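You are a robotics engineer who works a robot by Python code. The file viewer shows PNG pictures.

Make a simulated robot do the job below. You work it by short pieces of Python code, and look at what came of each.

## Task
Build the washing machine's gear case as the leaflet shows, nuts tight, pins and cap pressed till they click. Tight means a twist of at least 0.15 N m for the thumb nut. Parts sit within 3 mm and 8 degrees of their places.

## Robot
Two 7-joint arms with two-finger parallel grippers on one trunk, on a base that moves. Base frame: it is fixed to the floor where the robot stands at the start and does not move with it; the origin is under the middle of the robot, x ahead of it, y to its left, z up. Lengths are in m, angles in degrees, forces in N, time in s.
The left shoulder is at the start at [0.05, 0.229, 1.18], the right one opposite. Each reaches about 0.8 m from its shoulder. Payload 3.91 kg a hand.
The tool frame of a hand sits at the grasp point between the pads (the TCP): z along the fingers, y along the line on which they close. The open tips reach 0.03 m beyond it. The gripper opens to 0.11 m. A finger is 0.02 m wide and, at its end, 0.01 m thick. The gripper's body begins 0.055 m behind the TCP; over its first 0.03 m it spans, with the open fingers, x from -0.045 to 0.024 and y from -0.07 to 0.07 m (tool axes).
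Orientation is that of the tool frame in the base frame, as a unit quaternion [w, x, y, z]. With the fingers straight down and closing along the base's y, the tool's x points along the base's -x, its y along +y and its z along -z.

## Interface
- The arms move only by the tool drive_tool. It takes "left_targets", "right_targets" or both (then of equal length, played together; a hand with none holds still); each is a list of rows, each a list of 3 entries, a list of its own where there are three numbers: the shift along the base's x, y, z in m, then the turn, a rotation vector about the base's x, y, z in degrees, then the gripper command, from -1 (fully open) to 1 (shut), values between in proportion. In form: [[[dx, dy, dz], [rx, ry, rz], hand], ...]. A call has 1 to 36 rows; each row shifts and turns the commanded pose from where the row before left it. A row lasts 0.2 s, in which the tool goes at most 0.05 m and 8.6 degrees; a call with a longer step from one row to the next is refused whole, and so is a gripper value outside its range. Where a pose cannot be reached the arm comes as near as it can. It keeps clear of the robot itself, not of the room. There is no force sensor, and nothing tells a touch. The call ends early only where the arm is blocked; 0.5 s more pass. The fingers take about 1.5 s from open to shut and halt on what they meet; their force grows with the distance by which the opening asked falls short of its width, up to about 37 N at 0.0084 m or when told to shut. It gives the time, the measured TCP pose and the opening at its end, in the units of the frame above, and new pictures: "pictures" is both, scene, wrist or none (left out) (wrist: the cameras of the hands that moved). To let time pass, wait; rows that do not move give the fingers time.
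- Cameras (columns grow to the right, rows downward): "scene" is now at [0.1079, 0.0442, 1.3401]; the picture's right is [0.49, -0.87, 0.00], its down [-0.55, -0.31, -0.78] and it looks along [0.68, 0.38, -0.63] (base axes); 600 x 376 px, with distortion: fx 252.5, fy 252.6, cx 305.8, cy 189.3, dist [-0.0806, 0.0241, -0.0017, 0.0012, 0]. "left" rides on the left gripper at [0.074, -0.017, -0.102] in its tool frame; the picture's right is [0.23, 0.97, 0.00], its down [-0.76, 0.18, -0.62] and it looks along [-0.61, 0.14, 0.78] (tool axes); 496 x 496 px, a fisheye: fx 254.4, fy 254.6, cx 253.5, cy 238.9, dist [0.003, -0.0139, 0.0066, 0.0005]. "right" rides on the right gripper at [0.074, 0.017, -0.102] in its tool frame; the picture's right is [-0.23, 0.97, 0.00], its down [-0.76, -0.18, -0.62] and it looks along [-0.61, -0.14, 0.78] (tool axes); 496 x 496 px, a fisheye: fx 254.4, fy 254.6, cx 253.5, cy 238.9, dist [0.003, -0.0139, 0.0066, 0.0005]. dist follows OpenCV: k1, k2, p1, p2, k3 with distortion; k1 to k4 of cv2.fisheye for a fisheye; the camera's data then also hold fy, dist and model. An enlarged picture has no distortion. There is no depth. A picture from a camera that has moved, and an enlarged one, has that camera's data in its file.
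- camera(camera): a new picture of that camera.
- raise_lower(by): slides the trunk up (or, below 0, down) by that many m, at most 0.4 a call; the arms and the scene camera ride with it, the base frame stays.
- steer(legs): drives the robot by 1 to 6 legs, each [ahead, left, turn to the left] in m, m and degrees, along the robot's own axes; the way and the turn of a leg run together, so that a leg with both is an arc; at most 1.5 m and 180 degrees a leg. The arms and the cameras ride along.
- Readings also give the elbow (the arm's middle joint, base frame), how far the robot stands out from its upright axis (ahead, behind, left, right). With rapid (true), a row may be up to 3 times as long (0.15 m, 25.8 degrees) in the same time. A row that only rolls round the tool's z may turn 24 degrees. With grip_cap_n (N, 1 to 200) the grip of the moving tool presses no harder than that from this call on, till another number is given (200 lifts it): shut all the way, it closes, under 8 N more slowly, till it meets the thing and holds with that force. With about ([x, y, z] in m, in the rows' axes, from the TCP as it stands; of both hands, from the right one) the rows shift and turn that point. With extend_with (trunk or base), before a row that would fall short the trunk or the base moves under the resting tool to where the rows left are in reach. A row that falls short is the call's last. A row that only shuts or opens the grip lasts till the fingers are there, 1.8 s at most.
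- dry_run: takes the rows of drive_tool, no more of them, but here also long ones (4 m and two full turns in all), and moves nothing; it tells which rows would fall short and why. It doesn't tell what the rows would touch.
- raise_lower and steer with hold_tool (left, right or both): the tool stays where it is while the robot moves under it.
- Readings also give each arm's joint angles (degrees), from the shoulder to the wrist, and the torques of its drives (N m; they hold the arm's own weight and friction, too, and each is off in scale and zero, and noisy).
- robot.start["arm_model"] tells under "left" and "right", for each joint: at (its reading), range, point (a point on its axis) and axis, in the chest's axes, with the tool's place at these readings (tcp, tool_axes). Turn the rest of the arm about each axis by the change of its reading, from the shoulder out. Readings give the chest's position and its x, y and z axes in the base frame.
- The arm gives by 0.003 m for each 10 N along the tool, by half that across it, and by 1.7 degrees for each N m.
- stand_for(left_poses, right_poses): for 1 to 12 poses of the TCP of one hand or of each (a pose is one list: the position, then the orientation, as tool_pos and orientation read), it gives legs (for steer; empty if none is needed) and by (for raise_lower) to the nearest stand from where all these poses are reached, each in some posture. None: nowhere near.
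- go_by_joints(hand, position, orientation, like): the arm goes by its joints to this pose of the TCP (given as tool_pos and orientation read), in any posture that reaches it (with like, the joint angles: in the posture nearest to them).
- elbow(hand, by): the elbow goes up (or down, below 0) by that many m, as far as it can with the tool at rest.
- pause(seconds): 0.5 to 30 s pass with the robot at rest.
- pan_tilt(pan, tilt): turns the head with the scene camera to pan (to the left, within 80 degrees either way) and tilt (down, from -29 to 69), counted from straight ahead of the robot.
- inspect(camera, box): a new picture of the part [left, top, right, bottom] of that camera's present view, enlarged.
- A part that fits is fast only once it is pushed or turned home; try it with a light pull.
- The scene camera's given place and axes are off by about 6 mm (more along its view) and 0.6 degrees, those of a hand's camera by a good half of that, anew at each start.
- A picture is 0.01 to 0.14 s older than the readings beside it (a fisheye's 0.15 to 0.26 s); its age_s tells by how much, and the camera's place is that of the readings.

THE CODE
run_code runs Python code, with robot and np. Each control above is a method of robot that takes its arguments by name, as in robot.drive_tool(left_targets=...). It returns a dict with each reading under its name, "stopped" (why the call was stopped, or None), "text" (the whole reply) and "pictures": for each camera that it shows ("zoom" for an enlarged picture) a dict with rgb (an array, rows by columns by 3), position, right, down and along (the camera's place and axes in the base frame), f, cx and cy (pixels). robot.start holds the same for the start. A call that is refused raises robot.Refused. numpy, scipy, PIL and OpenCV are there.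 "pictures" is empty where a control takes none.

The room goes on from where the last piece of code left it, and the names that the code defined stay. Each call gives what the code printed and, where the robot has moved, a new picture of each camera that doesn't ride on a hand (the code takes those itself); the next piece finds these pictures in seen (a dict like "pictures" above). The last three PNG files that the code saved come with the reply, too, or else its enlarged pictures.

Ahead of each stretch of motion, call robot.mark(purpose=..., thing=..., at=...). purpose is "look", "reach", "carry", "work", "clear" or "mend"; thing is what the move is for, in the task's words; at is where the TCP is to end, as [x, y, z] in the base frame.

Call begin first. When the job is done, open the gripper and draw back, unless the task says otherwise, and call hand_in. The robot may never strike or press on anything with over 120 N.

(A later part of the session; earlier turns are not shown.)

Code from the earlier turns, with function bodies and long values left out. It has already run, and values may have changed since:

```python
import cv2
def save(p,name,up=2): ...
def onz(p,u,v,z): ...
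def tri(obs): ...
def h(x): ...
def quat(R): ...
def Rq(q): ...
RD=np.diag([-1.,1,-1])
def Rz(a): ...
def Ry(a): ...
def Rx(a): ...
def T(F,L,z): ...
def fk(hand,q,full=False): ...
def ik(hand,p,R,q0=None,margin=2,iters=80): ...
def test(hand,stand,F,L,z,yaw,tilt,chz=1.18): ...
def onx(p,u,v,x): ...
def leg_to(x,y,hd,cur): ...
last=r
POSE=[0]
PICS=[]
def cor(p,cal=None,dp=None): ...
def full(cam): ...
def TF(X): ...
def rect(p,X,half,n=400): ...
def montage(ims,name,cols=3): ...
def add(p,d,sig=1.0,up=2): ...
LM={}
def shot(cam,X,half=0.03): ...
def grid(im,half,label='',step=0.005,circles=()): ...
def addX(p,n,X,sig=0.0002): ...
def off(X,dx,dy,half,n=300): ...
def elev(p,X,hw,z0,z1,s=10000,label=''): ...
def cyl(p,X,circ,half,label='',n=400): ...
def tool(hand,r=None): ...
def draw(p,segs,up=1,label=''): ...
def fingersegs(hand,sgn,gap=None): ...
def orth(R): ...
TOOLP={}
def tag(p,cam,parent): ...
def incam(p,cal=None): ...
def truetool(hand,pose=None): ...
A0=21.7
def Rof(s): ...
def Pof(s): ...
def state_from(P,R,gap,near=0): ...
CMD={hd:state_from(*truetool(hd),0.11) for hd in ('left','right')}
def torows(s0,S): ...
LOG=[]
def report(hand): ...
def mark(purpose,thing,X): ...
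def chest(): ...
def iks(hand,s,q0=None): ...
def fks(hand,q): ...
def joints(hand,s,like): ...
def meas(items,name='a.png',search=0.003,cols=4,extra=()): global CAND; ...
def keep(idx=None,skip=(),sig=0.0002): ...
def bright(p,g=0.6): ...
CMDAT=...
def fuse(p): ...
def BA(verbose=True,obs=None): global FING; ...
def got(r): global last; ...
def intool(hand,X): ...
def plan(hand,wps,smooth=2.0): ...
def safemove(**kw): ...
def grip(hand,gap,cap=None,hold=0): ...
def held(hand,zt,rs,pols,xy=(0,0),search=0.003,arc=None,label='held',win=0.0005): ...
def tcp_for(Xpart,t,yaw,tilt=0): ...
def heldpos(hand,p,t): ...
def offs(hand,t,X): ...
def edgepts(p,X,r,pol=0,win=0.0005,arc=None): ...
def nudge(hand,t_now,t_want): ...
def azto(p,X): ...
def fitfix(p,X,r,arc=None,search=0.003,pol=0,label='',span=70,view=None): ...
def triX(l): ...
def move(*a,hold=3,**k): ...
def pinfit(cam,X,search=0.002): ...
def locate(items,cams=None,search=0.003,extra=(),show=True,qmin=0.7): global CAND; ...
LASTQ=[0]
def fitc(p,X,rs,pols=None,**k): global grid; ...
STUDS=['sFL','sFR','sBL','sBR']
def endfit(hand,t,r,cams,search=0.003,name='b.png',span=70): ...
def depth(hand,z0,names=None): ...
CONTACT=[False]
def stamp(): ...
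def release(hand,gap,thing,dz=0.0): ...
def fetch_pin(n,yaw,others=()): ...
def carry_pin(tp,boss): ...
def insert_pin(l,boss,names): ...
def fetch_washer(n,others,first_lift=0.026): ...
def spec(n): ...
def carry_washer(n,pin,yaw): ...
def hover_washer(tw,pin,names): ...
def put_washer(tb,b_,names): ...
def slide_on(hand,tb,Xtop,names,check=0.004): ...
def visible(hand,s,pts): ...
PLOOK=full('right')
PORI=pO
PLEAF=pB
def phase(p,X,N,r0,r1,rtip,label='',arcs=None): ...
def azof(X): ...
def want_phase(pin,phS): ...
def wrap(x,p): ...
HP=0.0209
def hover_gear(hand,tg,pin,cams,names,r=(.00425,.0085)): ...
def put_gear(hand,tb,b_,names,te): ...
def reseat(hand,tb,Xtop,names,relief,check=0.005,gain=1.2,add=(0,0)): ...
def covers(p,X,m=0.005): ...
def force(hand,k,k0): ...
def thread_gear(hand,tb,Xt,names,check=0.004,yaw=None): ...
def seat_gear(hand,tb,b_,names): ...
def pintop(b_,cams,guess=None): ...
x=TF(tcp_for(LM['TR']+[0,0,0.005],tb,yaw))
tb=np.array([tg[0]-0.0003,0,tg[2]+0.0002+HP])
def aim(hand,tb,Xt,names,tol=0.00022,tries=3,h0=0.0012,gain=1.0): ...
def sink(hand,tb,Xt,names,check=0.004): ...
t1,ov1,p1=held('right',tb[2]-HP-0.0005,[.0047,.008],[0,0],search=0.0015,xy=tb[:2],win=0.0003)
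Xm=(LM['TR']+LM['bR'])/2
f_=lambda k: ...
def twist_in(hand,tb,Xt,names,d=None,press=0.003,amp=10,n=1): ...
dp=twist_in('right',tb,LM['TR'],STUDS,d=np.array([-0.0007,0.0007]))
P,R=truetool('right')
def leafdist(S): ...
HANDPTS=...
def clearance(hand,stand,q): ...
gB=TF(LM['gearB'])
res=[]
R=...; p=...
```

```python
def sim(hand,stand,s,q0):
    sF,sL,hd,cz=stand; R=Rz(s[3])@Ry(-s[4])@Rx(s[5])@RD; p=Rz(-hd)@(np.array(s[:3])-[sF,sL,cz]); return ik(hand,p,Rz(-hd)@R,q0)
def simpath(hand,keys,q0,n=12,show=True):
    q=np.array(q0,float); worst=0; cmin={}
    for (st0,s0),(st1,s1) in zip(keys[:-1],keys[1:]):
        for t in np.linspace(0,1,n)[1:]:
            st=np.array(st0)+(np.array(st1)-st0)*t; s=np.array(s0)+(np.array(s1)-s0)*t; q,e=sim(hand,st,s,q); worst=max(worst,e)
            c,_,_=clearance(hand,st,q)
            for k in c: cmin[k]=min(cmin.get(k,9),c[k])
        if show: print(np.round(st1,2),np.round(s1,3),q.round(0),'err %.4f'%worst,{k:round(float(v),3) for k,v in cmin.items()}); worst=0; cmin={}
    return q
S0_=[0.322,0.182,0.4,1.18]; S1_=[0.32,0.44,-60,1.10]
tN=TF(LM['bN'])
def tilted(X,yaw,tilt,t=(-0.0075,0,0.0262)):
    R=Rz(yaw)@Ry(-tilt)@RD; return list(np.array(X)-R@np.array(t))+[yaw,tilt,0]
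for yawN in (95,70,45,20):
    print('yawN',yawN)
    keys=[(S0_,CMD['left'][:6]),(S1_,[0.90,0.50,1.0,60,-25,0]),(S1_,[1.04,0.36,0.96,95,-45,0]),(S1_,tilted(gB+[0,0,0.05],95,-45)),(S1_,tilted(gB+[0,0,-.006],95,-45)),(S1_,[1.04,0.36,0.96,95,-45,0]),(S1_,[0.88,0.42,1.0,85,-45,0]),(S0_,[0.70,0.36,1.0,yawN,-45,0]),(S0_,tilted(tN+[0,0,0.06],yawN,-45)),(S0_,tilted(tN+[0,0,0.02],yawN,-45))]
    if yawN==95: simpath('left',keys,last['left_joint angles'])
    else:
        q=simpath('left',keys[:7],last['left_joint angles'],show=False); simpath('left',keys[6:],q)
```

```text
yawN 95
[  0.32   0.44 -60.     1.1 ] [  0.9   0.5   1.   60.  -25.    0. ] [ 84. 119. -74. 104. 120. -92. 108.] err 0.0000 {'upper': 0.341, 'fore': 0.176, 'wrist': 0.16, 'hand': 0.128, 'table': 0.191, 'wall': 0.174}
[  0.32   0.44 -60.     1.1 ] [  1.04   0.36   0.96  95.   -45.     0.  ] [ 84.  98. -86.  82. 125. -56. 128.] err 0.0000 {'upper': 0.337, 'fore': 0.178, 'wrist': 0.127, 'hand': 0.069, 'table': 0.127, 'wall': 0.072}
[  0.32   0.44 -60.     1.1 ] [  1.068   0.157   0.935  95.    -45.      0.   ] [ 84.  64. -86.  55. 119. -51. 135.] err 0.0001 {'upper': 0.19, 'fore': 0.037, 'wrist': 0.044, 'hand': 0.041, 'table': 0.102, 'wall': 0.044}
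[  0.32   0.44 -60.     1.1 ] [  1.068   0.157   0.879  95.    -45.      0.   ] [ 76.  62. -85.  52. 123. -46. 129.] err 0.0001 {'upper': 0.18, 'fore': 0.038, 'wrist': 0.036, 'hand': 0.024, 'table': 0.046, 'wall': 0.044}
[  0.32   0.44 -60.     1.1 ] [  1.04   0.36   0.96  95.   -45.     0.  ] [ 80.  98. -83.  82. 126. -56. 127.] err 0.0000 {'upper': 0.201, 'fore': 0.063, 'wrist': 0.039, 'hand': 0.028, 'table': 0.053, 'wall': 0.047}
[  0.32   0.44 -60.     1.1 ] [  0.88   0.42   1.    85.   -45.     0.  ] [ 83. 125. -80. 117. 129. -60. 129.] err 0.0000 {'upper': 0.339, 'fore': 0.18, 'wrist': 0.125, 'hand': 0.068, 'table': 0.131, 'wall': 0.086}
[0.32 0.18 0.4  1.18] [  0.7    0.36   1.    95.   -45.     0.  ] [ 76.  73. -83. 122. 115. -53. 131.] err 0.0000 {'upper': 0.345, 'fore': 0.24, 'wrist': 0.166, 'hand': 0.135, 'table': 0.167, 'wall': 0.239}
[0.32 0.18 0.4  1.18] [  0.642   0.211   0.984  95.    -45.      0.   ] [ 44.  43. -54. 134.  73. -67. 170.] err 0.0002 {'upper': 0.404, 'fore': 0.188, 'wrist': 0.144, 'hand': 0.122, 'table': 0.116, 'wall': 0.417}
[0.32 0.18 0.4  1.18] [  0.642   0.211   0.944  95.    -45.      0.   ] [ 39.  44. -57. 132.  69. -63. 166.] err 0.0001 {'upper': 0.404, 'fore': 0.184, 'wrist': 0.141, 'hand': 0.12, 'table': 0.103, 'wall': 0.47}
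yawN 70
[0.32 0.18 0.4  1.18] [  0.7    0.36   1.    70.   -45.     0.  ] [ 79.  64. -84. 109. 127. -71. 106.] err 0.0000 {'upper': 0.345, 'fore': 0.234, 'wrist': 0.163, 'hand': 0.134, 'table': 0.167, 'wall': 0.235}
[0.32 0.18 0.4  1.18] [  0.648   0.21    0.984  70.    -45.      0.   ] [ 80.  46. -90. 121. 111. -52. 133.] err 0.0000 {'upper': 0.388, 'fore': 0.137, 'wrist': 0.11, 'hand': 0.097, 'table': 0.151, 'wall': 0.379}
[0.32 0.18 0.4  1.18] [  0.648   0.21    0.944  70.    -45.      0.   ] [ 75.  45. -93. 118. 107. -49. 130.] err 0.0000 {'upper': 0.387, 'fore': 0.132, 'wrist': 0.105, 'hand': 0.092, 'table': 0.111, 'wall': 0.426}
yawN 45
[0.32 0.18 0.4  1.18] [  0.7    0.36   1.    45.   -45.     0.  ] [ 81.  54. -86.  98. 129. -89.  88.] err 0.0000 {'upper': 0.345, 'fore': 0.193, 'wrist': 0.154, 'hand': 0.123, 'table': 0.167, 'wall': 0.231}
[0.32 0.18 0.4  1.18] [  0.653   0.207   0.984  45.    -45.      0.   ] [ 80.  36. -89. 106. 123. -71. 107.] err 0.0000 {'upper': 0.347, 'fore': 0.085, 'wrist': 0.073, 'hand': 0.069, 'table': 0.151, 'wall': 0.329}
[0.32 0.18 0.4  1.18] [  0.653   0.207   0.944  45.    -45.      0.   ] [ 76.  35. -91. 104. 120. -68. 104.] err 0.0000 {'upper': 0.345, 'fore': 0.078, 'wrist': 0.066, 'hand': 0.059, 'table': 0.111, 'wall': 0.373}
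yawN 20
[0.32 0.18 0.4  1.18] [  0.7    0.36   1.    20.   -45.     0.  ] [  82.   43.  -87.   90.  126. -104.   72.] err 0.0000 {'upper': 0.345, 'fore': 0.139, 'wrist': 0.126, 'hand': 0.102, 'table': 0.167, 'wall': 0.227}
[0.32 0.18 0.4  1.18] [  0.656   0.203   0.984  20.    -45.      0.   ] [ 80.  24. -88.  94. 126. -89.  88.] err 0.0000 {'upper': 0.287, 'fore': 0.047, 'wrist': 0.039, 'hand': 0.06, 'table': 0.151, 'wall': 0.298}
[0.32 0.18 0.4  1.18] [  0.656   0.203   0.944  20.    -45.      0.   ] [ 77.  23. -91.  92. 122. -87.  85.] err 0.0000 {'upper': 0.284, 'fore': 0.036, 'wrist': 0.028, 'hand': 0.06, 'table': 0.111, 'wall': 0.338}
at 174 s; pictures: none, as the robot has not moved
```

```python
S1_=[0.308,0.42,-62,1.18]
keys=[(S0_,CMD['left'][:6]),(S0_,[0.90,0.42,1.02,70,-35,0]),(S1_,[0.90,0.42,1.02,70,-35,0]),(S1_,[1.05,0.36,0.98,92,-45,0]),(S1_,tilted(gB+[0,0,0.05],92,-45)),(S1_,tilted(gB+[0,0,-.004],92,-45)),(S1_,tilted(gB+[0,0,.03],92,-45)),(S1_,[1.05,0.36,0.98,92,-45,0]),(S1_,[0.88,0.38,1.02,78,-45,0]),(S0_,[0.88,0.38,1.02,78,-45,0]),(S0_,tilted(tN+[0,0,0.06],75,-45))]
simpath('left',keys,last['left_joint angles'])
print(last['robot x, y, heading'],TF(np.r_[last['robot x, y, heading'][:2],0]))
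wl=[dict(F=0.90,L=0.42,z=1.02,yaw=70,tilt=-35,gap=0.03)]
wr=[dict(dz=0.035,v=0.02),dict(F=0.60,L=-0.04,z=1.03,yaw=60,gap=0.03)]
r=move(left=wl,right=wr,dry=True)
```

```text
[0.32 0.18 0.4  1.18] [  0.9    0.42   1.02  70.   -35.     0.  ] [ 83.  32. -72.  46. 111. -99.  86.] err 0.0000 {'upper': 0.331, 'fore': 0.162, 'wrist': 0.128, 'hand': 0.101, 'table': 0.199, 'wall': 0.179}
[  0.31   0.42 -62.     1.18] [  0.9    0.42   1.02  70.   -35.     0.  ] [ 66. 120. -79. 104. 134. -64. 105.] err 0.0001 {'upper': 0.334, 'fore': 0.209, 'wrist': 0.147, 'hand': 0.108, 'table': 0.199, 'wall': 0.179}
[  0.31   0.42 -62.     1.18] [  1.05   0.36   0.98  92.   -45.     0.  ] [ 68.  98. -85.  72. 143. -53. 107.] err 0.0000 {'upper': 0.322, 'fore': 0.183, 'wrist': 0.124, 'hand': 0.075, 'table': 0.147, 'wall': 0.061}
[  0.31   0.42 -62.     1.18] [  1.069   0.157   0.935  92.    -45.      0.   ] [ 72.  64. -83.  47. 131. -49. 117.] err 0.0001 {'upper': 0.178, 'fore': 0.031, 'wrist': 0.051, 'hand': 0.044, 'table': 0.102, 'wall': 0.042}
[  0.31   0.42 -62.     1.18] [  1.069   0.157   0.881  92.    -45.      0.   ] [ 64.  59. -81.  40. 136. -47. 109.] err 0.0002 {'upper': 0.157, 'fore': 0.032, 'wrist': 0.04, 'hand': 0.028, 'table': 0.048, 'wall': 0.042}
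[  0.31   0.42 -62.     1.18] [  1.069   0.157   0.915  92.    -45.      0.   ] [ 69.  63. -82.  45. 133. -48. 114.] err 0.0001 {'upper': 0.158, 'fore': 0.034, 'wrist': 0.041, 'hand': 0.029, 'table': 0.051, 'wall': 0.042}
[  0.31   0.42 -62.     1.18] [  1.05   0.36   0.98  92.   -45.     0.  ] [ 65.  98. -83.  72. 143. -53. 106.] err 0.0000 {'upper': 0.191, 'fore': 0.047, 'wrist': 0.053, 'hand': 0.042, 'table': 0.088, 'wall': 0.044}
[  0.31   0.42 -62.     1.18] [  0.88   0.38   1.02  78.   -45.     0.  ] [ 66. 121. -83. 112. 142. -50. 107.] err 0.0002 {'upper': 0.325, 'fore': 0.179, 'wrist': 0.112, 'hand': 0.072, 'table': 0.151, 'wall': 0.076}
[0.32 0.18 0.4  1.18] [  0.88   0.38   1.02  78.   -45.     0.  ] [ 77.  38. -69.  60. 119. -89.  99.] err 0.0001 {'upper': 0.339, 'fore': 0.198, 'wrist': 0.128, 'hand': 0.104, 'table': 0.187, 'wall': 0.209}
[0.32 0.18 0.4  1.18] [  0.647   0.211   0.984  75.    -45.      0.   ] [ 68.  46. -78. 123. 101. -57. 143.] err 0.0001 {'upper': 0.373, 'fore': 0.145, 'wrist': 0.096, 'hand': 0.079, 'table': 0.151, 'wall': 0.229}
[0.2336, 0.2859, 22.0] [0.3228 0.1793 0.    ]
17 rows: every row is in reach
at 174 s; pictures: scene
```

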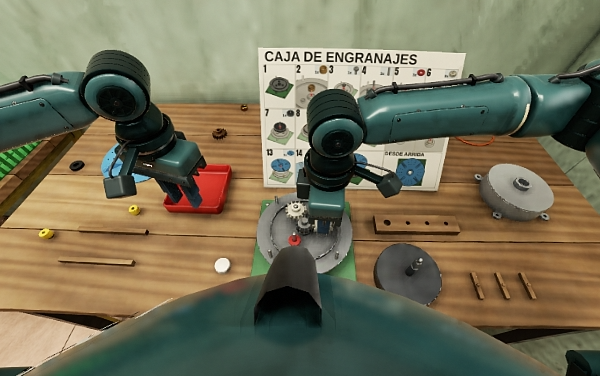

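```python
mark('reach','third planet gear',T(*tilted(gB+[0,0,-.004],92,-45)[:3]))
move(left=wl,right=wr,hold=0)
def resync(hands=('left','right')):
    for hd in hands:
        CMD[hd][:6]=state_from(*tool(hd),0,CMD[hd][3])[:6]
        for i in (4,5):
            if abs(CMD[hd][i]-round(CMD[hd][i]/5)*5)<0.5: CMD[hd][i]=round(CMD[hd][i]/5)*5
def drive_to(F,L,hd,hold_tool=None,keepcmd=()):
    cur=last['robot x, y, heading']; tg=T(F,L,0); leg=leg_to(tg[0],tg[1],A0+hd,cur); print('leg',np.round(leg,3))
    kw={} if hold_tool is None else dict(hold_tool=hold_tool)
    r=robot.steer(legs=[leg],**kw); got(r); LOG.append(r['text'])
    extra=[l for l in r['text'].split('\n') if not any(l.startswith(k) for k in ('time_s','left_','right_','trunk travel','robot x','stands out','chest','head pan','left joints allow','right joints allow'))]
    print(extra,r['stopped'],'stand',TF(np.r_[r['robot x, y, heading'][:2],0]),r['robot x, y, heading'][2]-A0,'t',r['time_s'])
    dh=r['robot x, y, heading'][2]-cur[2]
    for h_ in ('left','right'):
        if hold_tool not in (h_,'both'): CMD[h_][3]+=dh
    resync(); report('left'); report('right'); print('elbows',TF(r['left_elbow']),TF(r['right_elbow']))
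    return r
r=drive_to(0.308,0.42,-62,hold_tool='left')
```

```text
left cmd [  0.9    0.42   1.02  70.   -35.     0.     0.03] | meas-cmd mm [-0.9 -0.5  0.9] deg [-0.1 -0.1 -0.2] gap 0.0298 q [81, 32, -69, 46, 109, -100, 87]
right cmd [ 0.6  -0.04  1.03 60.    0.    0.    0.03] | meas-cmd mm [1.5 0.4 0. ] deg [-0.1  0.1 -0.1] gap 0.0298 q [99, 68, -89, 143, 99, -93, 16]
leg [ -0.143   0.209 -62.4  ]
[] None stand [0.3115 0.4233 0.    ] -62.900000000000006 t 186.8
left cmd [  0.9019   0.4089   1.0202  69.0596 -35.       0.       0.03  ] | meas-cmd mm [0. 0. 0.] deg [ 0.  0. -0.] gap 0.0298 q [66, 119, -78, 104, 134, -64, 106]
right cmd [ 0.2381  0.0727  1.0297 -3.6414  0.      0.      0.03  ] | meas-cmd mm [0. 0. 0.] deg [ 0.   0.1 -0.2] gap 0.0298 q [100, 68, -89, 143, 100, -93, 16]
elbows [0.7304 0.7164 1.237 ] [-0.0604  0.0294  1.2015]
at 187 s; pictures: scene
```

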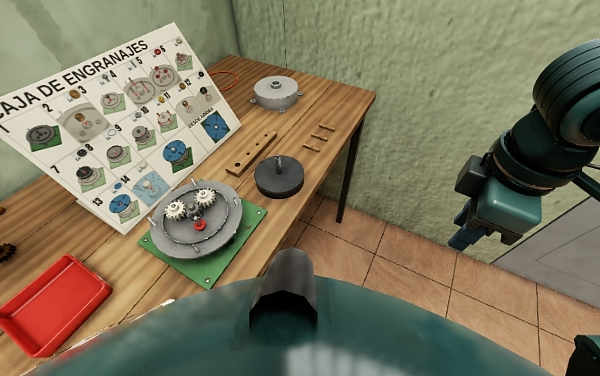

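```python
got(robot.pan_tilt(pan=50,tilt=36)); stamp()
def W_(s): return dict(F=s[0],L=s[1],z=s[2],yaw=s[3],tilt=s[4])
sg_=tilted(gB+[0,0,-.004],92,-45)
w1=[dict(F=1.045,L=0.37,z=0.985,yaw=92,tilt=-45),dict(F=sg_[0],L=sg_[1]+0.085,z=sg_[2]+0.06,v=0.025)]
r=move(left=w1+[W_(tilted(gB+[0,0,.03],92,-45)),W_(sg_)],dry=True)
assert 'every row' in r['text']
move(left=w1); print('elbow',TF(last['left_elbow']))
st=[0.3115,0.4233,-62.9,last['chest position'][2]]; print(clearance('left',st,last['left_joint angles']))
save(full('left'),'a.png'); save(full('scene'),'b.png')
```

```text
18 rows: every row is in reach
left cmd [  1.0688   0.2423   0.9409  92.     -45.       0.       0.03  ] | meas-cmd mm [ 2.2  2.5 -2.4] deg [-0.   0.2  0.1] gap 0.0298 q [66, 80, -80, 60, 136, -49, 113]
elbow [0.8356 0.5582 1.1508]
({'upper': np.float64(0.25085355869880543), 'fore': np.float64(0.0980255555234531), 'wrist': np.float64(0.08437819158652222), 'hand': np.float64(0.06217156784828934), 'table': np.float64(0.10775887631274406), 'wall': np.float64(0.03881257032126184)}, array([0.8381, 0.5591, 1.1502]), array([1.0675, 0.3796, 1.0755]))
at 192 s; pictures: scene, a.png, b.png
```

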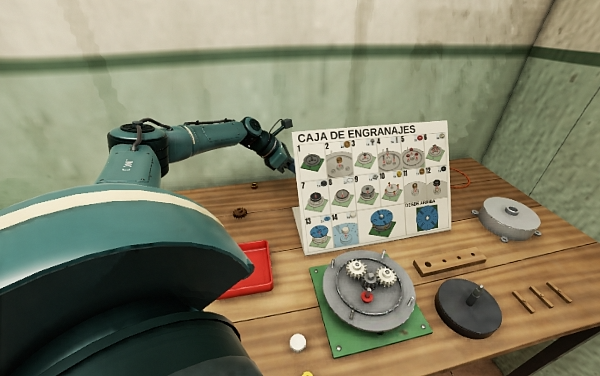

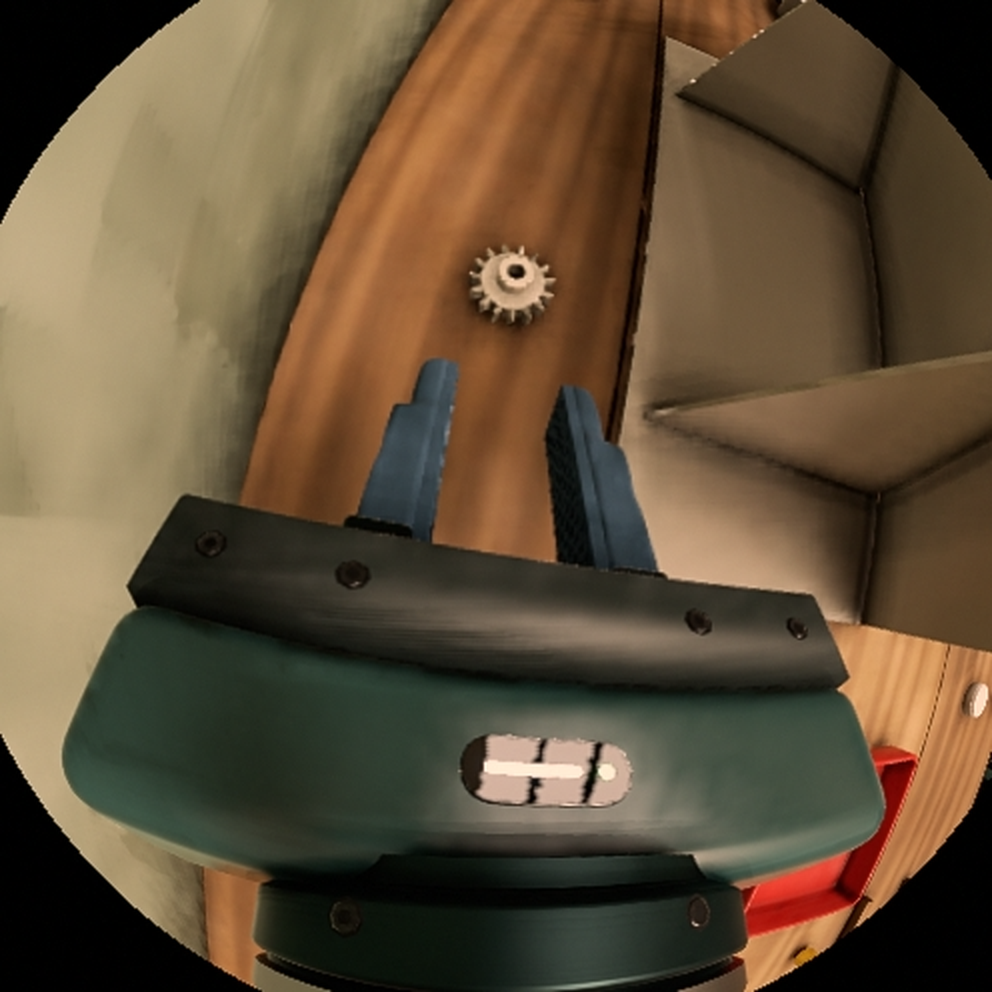

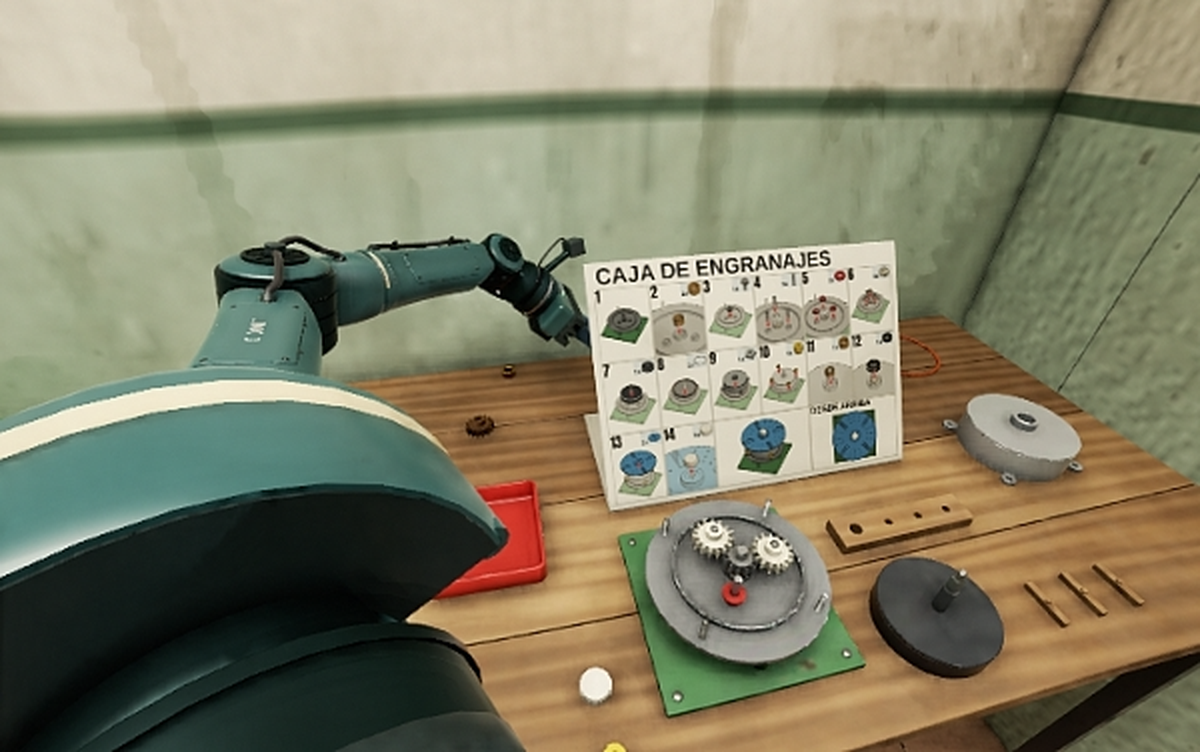

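```python
def unfuse(hand):
    k=(hand,POSE[0]); CMDAT.get(POSE[0],{}).pop(hand,None); TOOLP.pop(k,None)
    for p in PICS:
        if p['cam']==hand and p['pose']==POSE[0]: fuse(p)
unfuse('left'); CMD['left'][:3]+=0.7*(TF(truetool('left')[0])-CMD['left'][:3])
X=onz(cor(full('left')),h(516),h(271),0.8613); print(TF(X),TF(LM['gearB']))
pold=[p for p in PICS if p['cam']=='right' and p['pose']==PLOOK['pose'] and p['f']>1000 and covers(p,LM['gearB'])][0]
Xo,rr,ov=fitc(pold,LM['gearB'],[.00425,.0085],[1,0]); addX(pold,'gearB',Xo,.0002)
LM['gearB']=X; meas({'left':['gearB']},name='a.png'); keep(sig=.00015)
locate({'scene':['sunIn']+STUDS},show=False); print(TF(LM['gearB']))
LM['coverC']=LM['cover'].copy()
PR1=shot('scene',LM['shaft']-[0,0,.05],0.085); PR2=shot('scene',LM['shaft']-[0,0,.022],0.035); PC2=shot('scene',LM['cover']-[0,0,.03],0.11); PF2=shot('scene',LM['cen']+[0,0,.01],0.1)
montage([cv2.resize(bright(p,0.7)['rgb'],None,fx=1.5,fy=1.5,interpolation=cv2.INTER_CUBIC) for p in (PR1,PR2,PC2,PF2)],'b.png',2)
```

```text
[1.0737 0.1455 0.8613] [1.0693 0.1441 0.8611]
0 gearB left [-0.56  0.49]
scene [('sFL', [-0.4, 0.5]), ('sFR', [-0.4, 0.6])]
BA rms 0.41 [('right', 14, 'bR', 1.5), ('scene', 0, 'bR', 1.4), ('scene', 0, 'cFL', 1.3), ('right', 15, 'bR', 1.3)]
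[1.0706 0.1456 0.8594]
at 192 s; pictures: a.png, b.png
```

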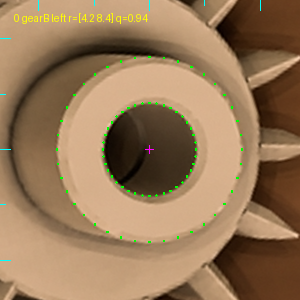

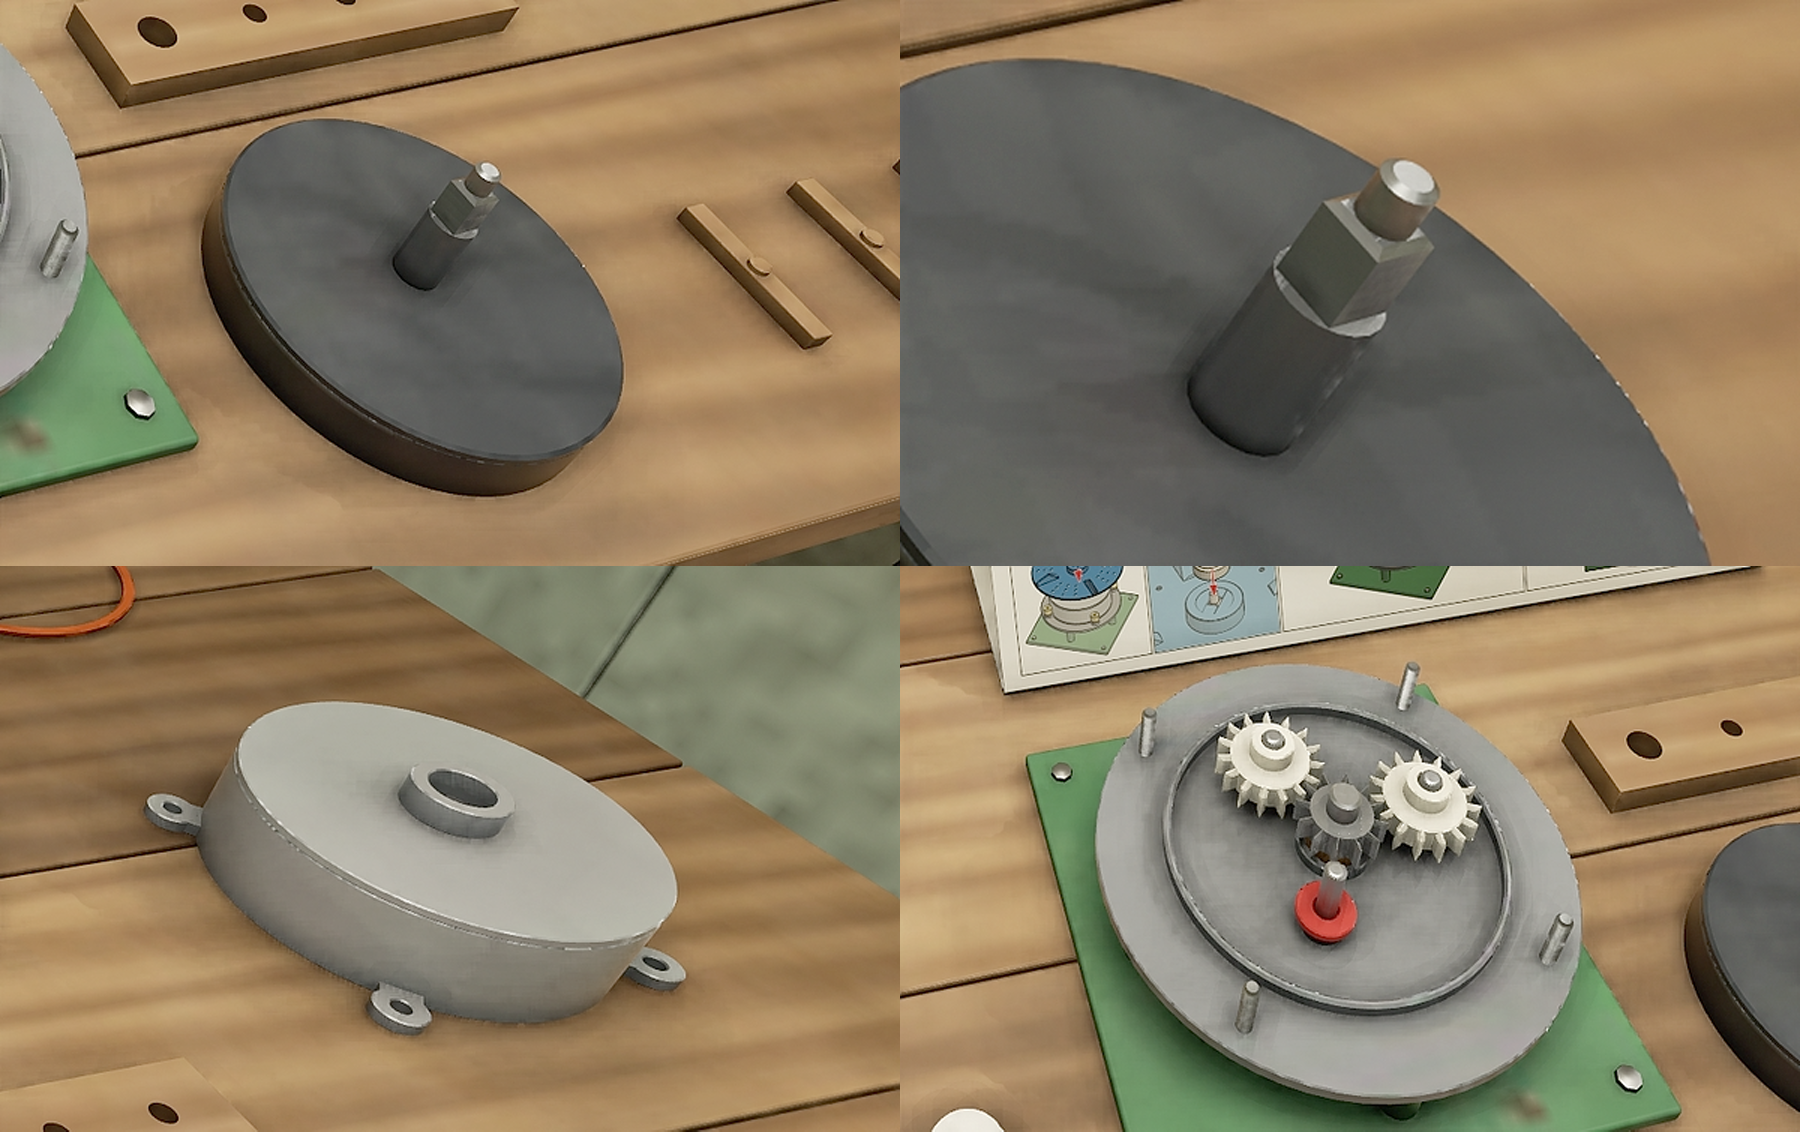

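```python
gB=np.array([1.0720,0.1458,0.8613]); e=TF(truetool('left')[0])-CMD['left'][:3]; print(e*1000)
sg_=tilted(gB+[0,0,-.001],92,-45)
move(left=[dict(F=sg_[0],L=sg_[1]+0.012,z=sg_[2]+0.022,v=0.02),dict(L=sg_[1],z=sg_[2],v=0.008)]); print('elbow',TF(last['left_elbow'])); print(clearance('left',st,last['left_joint angles'])[0])
def gearsize(hand,X0):
    p=shot(hand,X0,0.028); X,rr,ov=fitc(p,X0,[.00425,.0085],[1,0],search=0.005,view=0.024)
    o=cor(p)['position']; Xr=X-[0,0,0.0088]; X2,r2,ov2=fitc(p,Xr,[.0155],[0],search=0.001,view=0.024)
    print('hub',rr*1000,'root',r2*1000,((TF(X2)-TF(X))*1000).round(2)); return p,X,rr,r2,[ov,ov2]
p,X,rr,r2,ovs=gearsize('left',T(*gB)); print(TF(X),intool('left',X)*1000)
# the same fits on a planet whose height is known
pk=[p_ for p_ in PICS if p_['cam']=='left' and p_['pose']==1 and p_['f']>1000 and covers(p_,LM['gearL'],0.015)][-1]
Xk,rk,ovk=fitc(pk,LM['gearL'],[.00425,.0085],[1,0],view=0.024); Xk2,rk2,ovk2=fitc(pk,Xk-[0,0,.0088],[.0155],[0],search=0.001,view=0.024); print(rk*1000,rk2*1000)
montage([cv2.resize(o,(450,450)) for o in ovs+[ovk,ovk2]],'a.png',4); save(bright(p),'b.png',1.5)
```

```text
[-1.2785  1.3032 -0.7116]
left cmd [  1.0715   0.159    0.8841  92.     -45.       0.       0.03  ] | meas-cmd mm [-1.2 -1.2  0.2] deg [0.  0.3 0.1] gap 0.0298 q [66, 62, -83, 42, 138, -47, 110]
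elbow [0.8381 0.4639 1.1127]
{'upper': np.float64(0.159525773462189), 'fore': np.float64(0.04205803236293936), 'wrist': np.float64(0.044482580166050945), 'hand': np.float64(0.03238588218230033), 'table': np.float64(0.054017592077054144), 'wall': np.float64(0.03818256636663575)}
hub [4.2038 8.4488] root [15.6161] [ 0.02  0.05 -8.8 ]
[1.0708 0.1455 0.8613] [-6.9876  0.9239 25.3385]
[4.2149 8.4199] [15.6793]
at 195 s; pictures: scene, a.png, b.png
```

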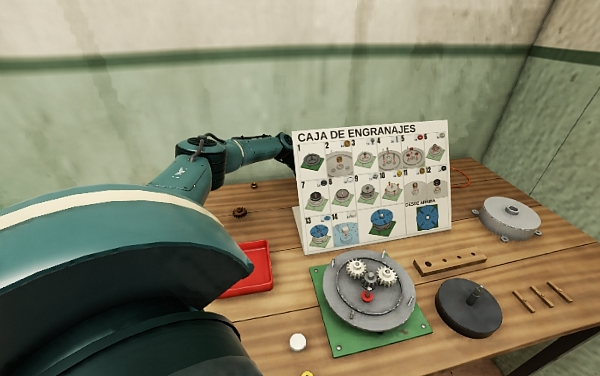

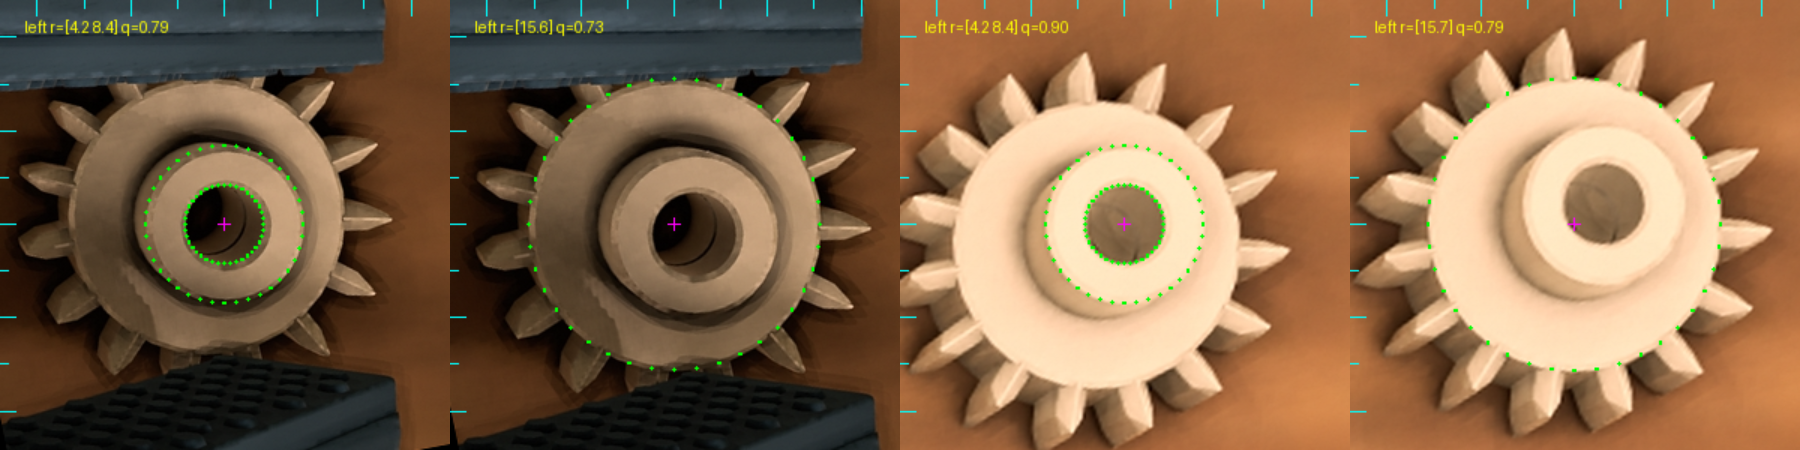

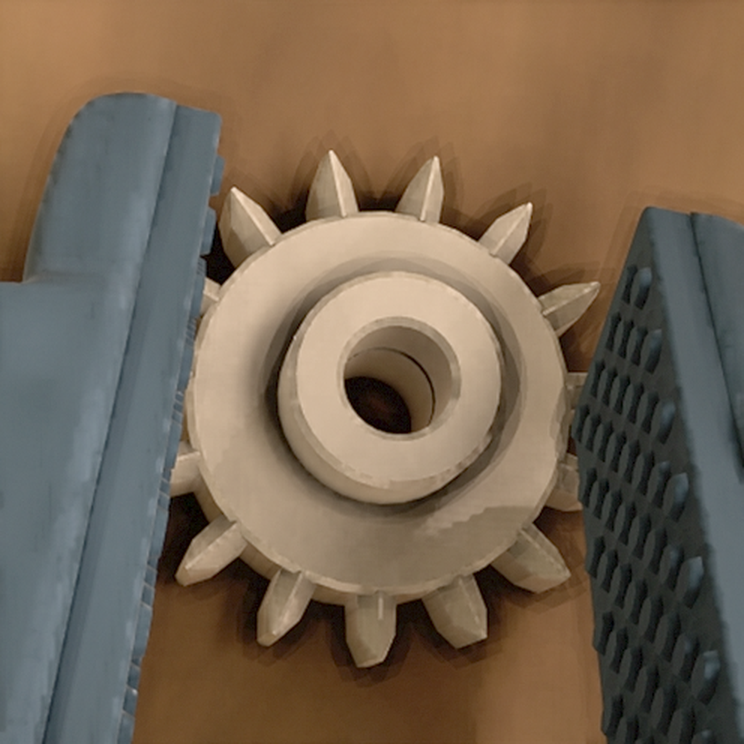

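```python
w=nudge('left',intool('left',X),[-0.00455,0,0.02335]); w['rows']=2
move(left=[w],smooth=1,hold=2,quiet=True)
grip('left',0,cap=35,hold=2)
P,R=truetool('left'); p,X,rr,r2,ovs=gearsize('left',P+R@np.array([-0.00455,0,0.02335])); tg3=intool('left',X); print(tg3*1000,TF(X))
ph3,o3=phase(p,X-[0,0,.0085],15,.016,.0185,.021,'planet'); yaw3=CMD['left'][3]; print(ph3)
montage([cv2.resize(o,(500,500)) for o in ovs]+[o3],'a.png')
mark('carry','third planet gear',T(tN[0],tN[1]+0.013,0.947))
safemove(left=[dict(dz=0.015,v=0.012),dict(dL=0.07,dz=0.045,v=0.03),dict(F=1.045,L=0.37,z=0.985),dict(F=0.88,L=0.39,z=1.02,yaw=80)],hold=0)
print(last['left_finger_gap'])
```

```text
left gap 0.0158 
hub [4.5527 8.0139] root [15.5315] [ 0.13  0.45 -8.8 ]
[-4.2494 -0.093  23.6497] [1.0708 0.1452 0.8615]
3.75
18 rows: every row is in reach
left cmd [  0.88   0.39   1.02  80.   -45.     0.     0.  ] | meas-cmd mm [-1.8 -2.8 -0.5] deg [0.3 0.3 0.3] gap 0.0158 q [68, 124, -85, 114, 140, -49, 109]
0.0158
at 200 s; pictures: scene, a.png
```

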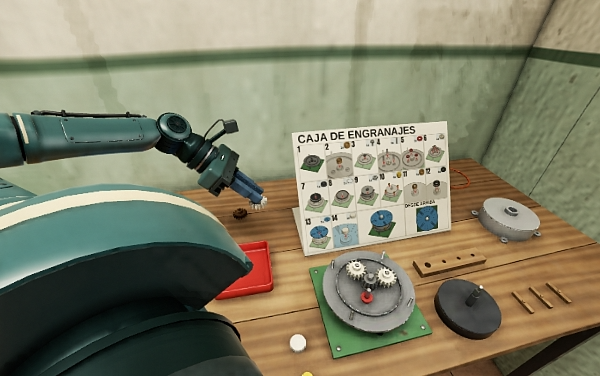

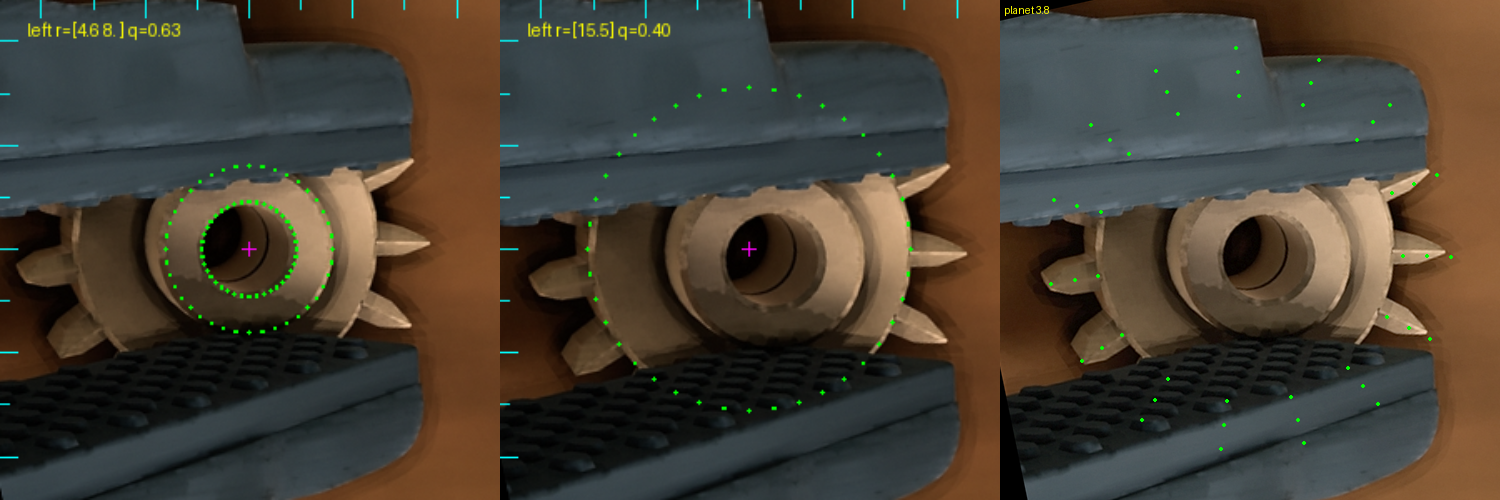

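```python
r=drive_to(0.322,0.14,6,hold_tool='left')
got(robot.pan_tilt(pan=-3,tilt=52)); stamp()
locate({'scene':['sunIn']+STUDS},show=False,search=0.004)
XS=LM['sunIn']-[0,0,0.010]; phS,o1=phase(shot('scene',XS,0.024),XS,12,.0123,.0145,.0175,'sun')
lN,ims=pintop('N',('scene',))
montage([o1,ims[0]],'a.png')
p=PORI; X,rr,ov=fitc(p,LM['oring'],[.0665,.0705],[0,0],search=0.004,win=0.0015); print(TF(X),rr)
p2=shot('scene',LM['cen'],0.1); Xc=LM['cen'].copy(); Xc[2]=0.8968
X,rr,ov2=fitc(p2,Xc,[.0655],[0],search=0.002,win=0.001); print(TF(X),rr)
p3=shot('scene',LM['shaft']-[0,0,.06],0.08); Xr=LM['shaft'].copy(); Xr[2]=0.872
montage([cv2.resize(ov,(640,640)),cyl(p2,Xc,[(.8968,.063),(.8968,.0655),(.8924,.0655),(.8924,.095)],0.1,n=640),cyl(bright(p3),Xr,[(.872,.061),(.8402,.061),(.872,.007),(.902,.007),(LM['shaft'][2],.0024)],0.085,n=640)],'b.png'); print(TF(LM['shaft']))
```

```text
leg [ 0.153 -0.26  68.9  ]
[] None stand [0.3163 0.1436 0.    ] 4.100000000000001 t 210.4
left cmd [  0.8845   0.3736   1.0182  78.1919 -45.       0.       0.    ] | meas-cmd mm [0. 0. 0.] deg [ 0.  -0.1  0.3] gap 0.0158 q [81, 30, -72, 46, 120, -94, 91]
right cmd [ 0.6097 -0.0616  1.0296 63.6799  0.      0.      0.03  ] | meas-cmd mm [0. 0. 0.] deg [ 0. -0.  0.] gap 0.0298 q [99, 68, -89, 143, 100, -93, 16]
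elbows [0.6129 0.5333 1.141 ] [ 0.5387 -0.3506  1.2021]
scene [('sunIn', [0.0, -0.1]), ('sFL', [-0.0, -0.1]), ('sFR', [-0.0, -0.1]), ('sBR', [-0.0, -0.1])]
BA rms 0.4 [('right', 14, 'bR', 1.5), ('scene', 0, 'bR', 1.4), ('scene', 0, 'cFL', 1.3), ('right', 15, 'bR', 1.3)]
[ 1.0461 -0.3249  0.843 ] [0.0669 0.0713]
[0.6717 0.1807 0.8968] [0.0648]
[ 0.5955 -0.0121  0.9278]
at 212 s; pictures: scene, a.png, b.png
```

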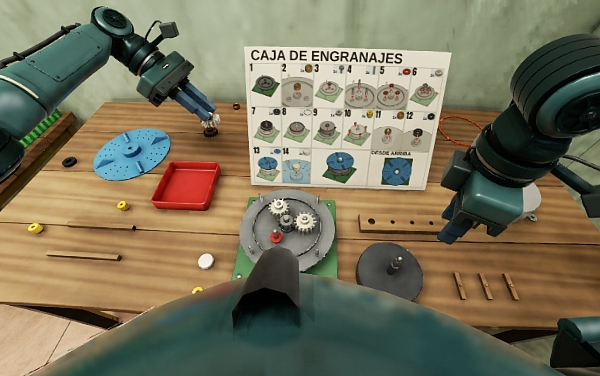

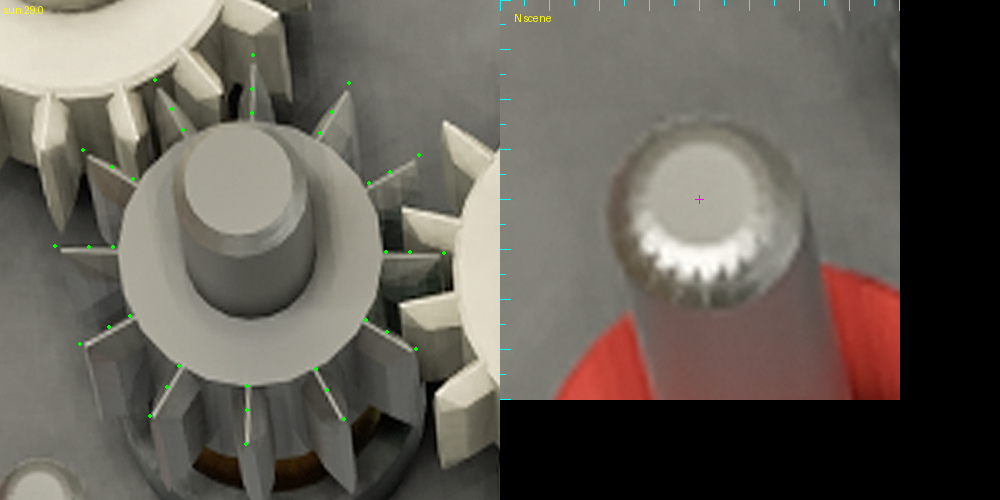

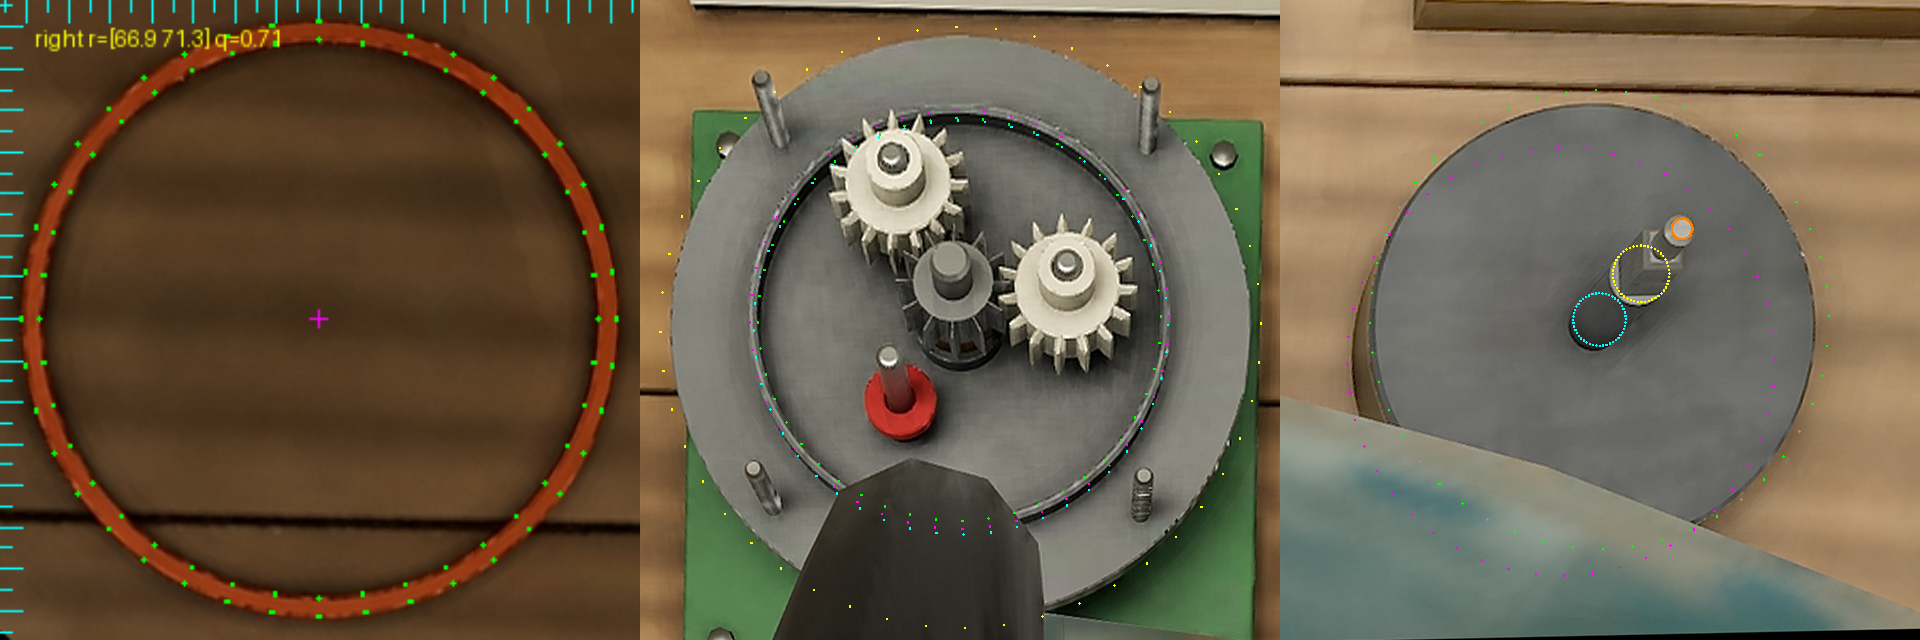

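```python
dn=np.array([-np.sqrt(.5),0,np.sqrt(.5)]); tb=tg3+HP*dn
yaw=yaw3-24+wrap(want_phase('bN',phS)-4.7,24); print(yaw)
x=TF(tcp_for(LM['TN']+[0,0,0.005],tb,yaw,-45)); print(x)
mark('carry','third planet gear',T(x[0],x[1],x[2]-0.029))
safemove(left=[dict(F=0.78,L=0.33,z=1.01,yaw=yaw+4),dict(F=x[0],L=x[1],z=x[2]+0.022,yaw=yaw),dict(z=x[2],v=0.007)])
unfuse('left')
locate({'left':['sunIn']+STUDS,'scene':['sunIn']+STUDS,'right':['sunIn']+STUDS},show=False,search=0.004)
P,R=truetool('left'); X0=P+R@tg3; l=[];ims=[]
for cam in ('left','right','scene'):
    p=shot(cam,X0,0.028); X,rr,ov=fitc(p,X0,[.00425,.0085],[1,0],search=0.002,view=0.024); l.append((p,X)); ims.append(cv2.resize(ov,(500,500))); print(cam,((TF(X)-TF(X0))*1000).round(2),rr*1000,LASTQ)
ph,o=phase(l[0][0],l[0][1]-[0,0,.0085],15,.016,.0185,.021,'planet'); ims.append(o); print('phase',ph,'want',want_phase('bN',phS))
montage(ims,'a.png',4); d=offs('left',tb,LM['TN'])
```

```text
68.11324167712384
[0.6485 0.2107 0.9742]
16 rows: every row is in reach
left cmd [  0.6485   0.2107   0.9742  68.1132 -45.       0.       0.    ] | meas-cmd mm [ 1.8 -1.1  0.5] deg [ 0.  -0.3  0.2] gap 0.0158 q [68, 45, -78, 116, 111, -65, 125]
left [('sunIn', [1.7, 0.7]), ('sFR', [1.8, 0.8]), ('sBR', [1.7, 0.8])]
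scene [('sFL', [0.0, -0.1]), ('sFR', [0.0, -0.1]), ('sBR', [0.0, -0.1])]
right [('sFR', [-1.2, 0.4])]
BA rms 0.4 [('right', 14, 'bR', 1.5), ('scene', 0, 'bR', 1.4), ('right', 15, 'bR', 1.3), ('scene', 0, 'cFL', 1.3)]
left [-0.16 -0.23  0.  ] [4.6067 7.961 ] [0.7]
right [1.35 1.91 0.  ] [4.4946 8.2734] [0.4]
scene [-1.28 -0.43  0.  ] [4.2944 8.4381] [0.58]
phase 2.5 want 4.802489604755607
target - part (F,L,z) mm [ 0.49  1.32 -5.87] | true-cmd [-0.23 -1.17  0.79] tilt [-45.34   0.3 ]
at 215 s; pictures: scene, a.png
```

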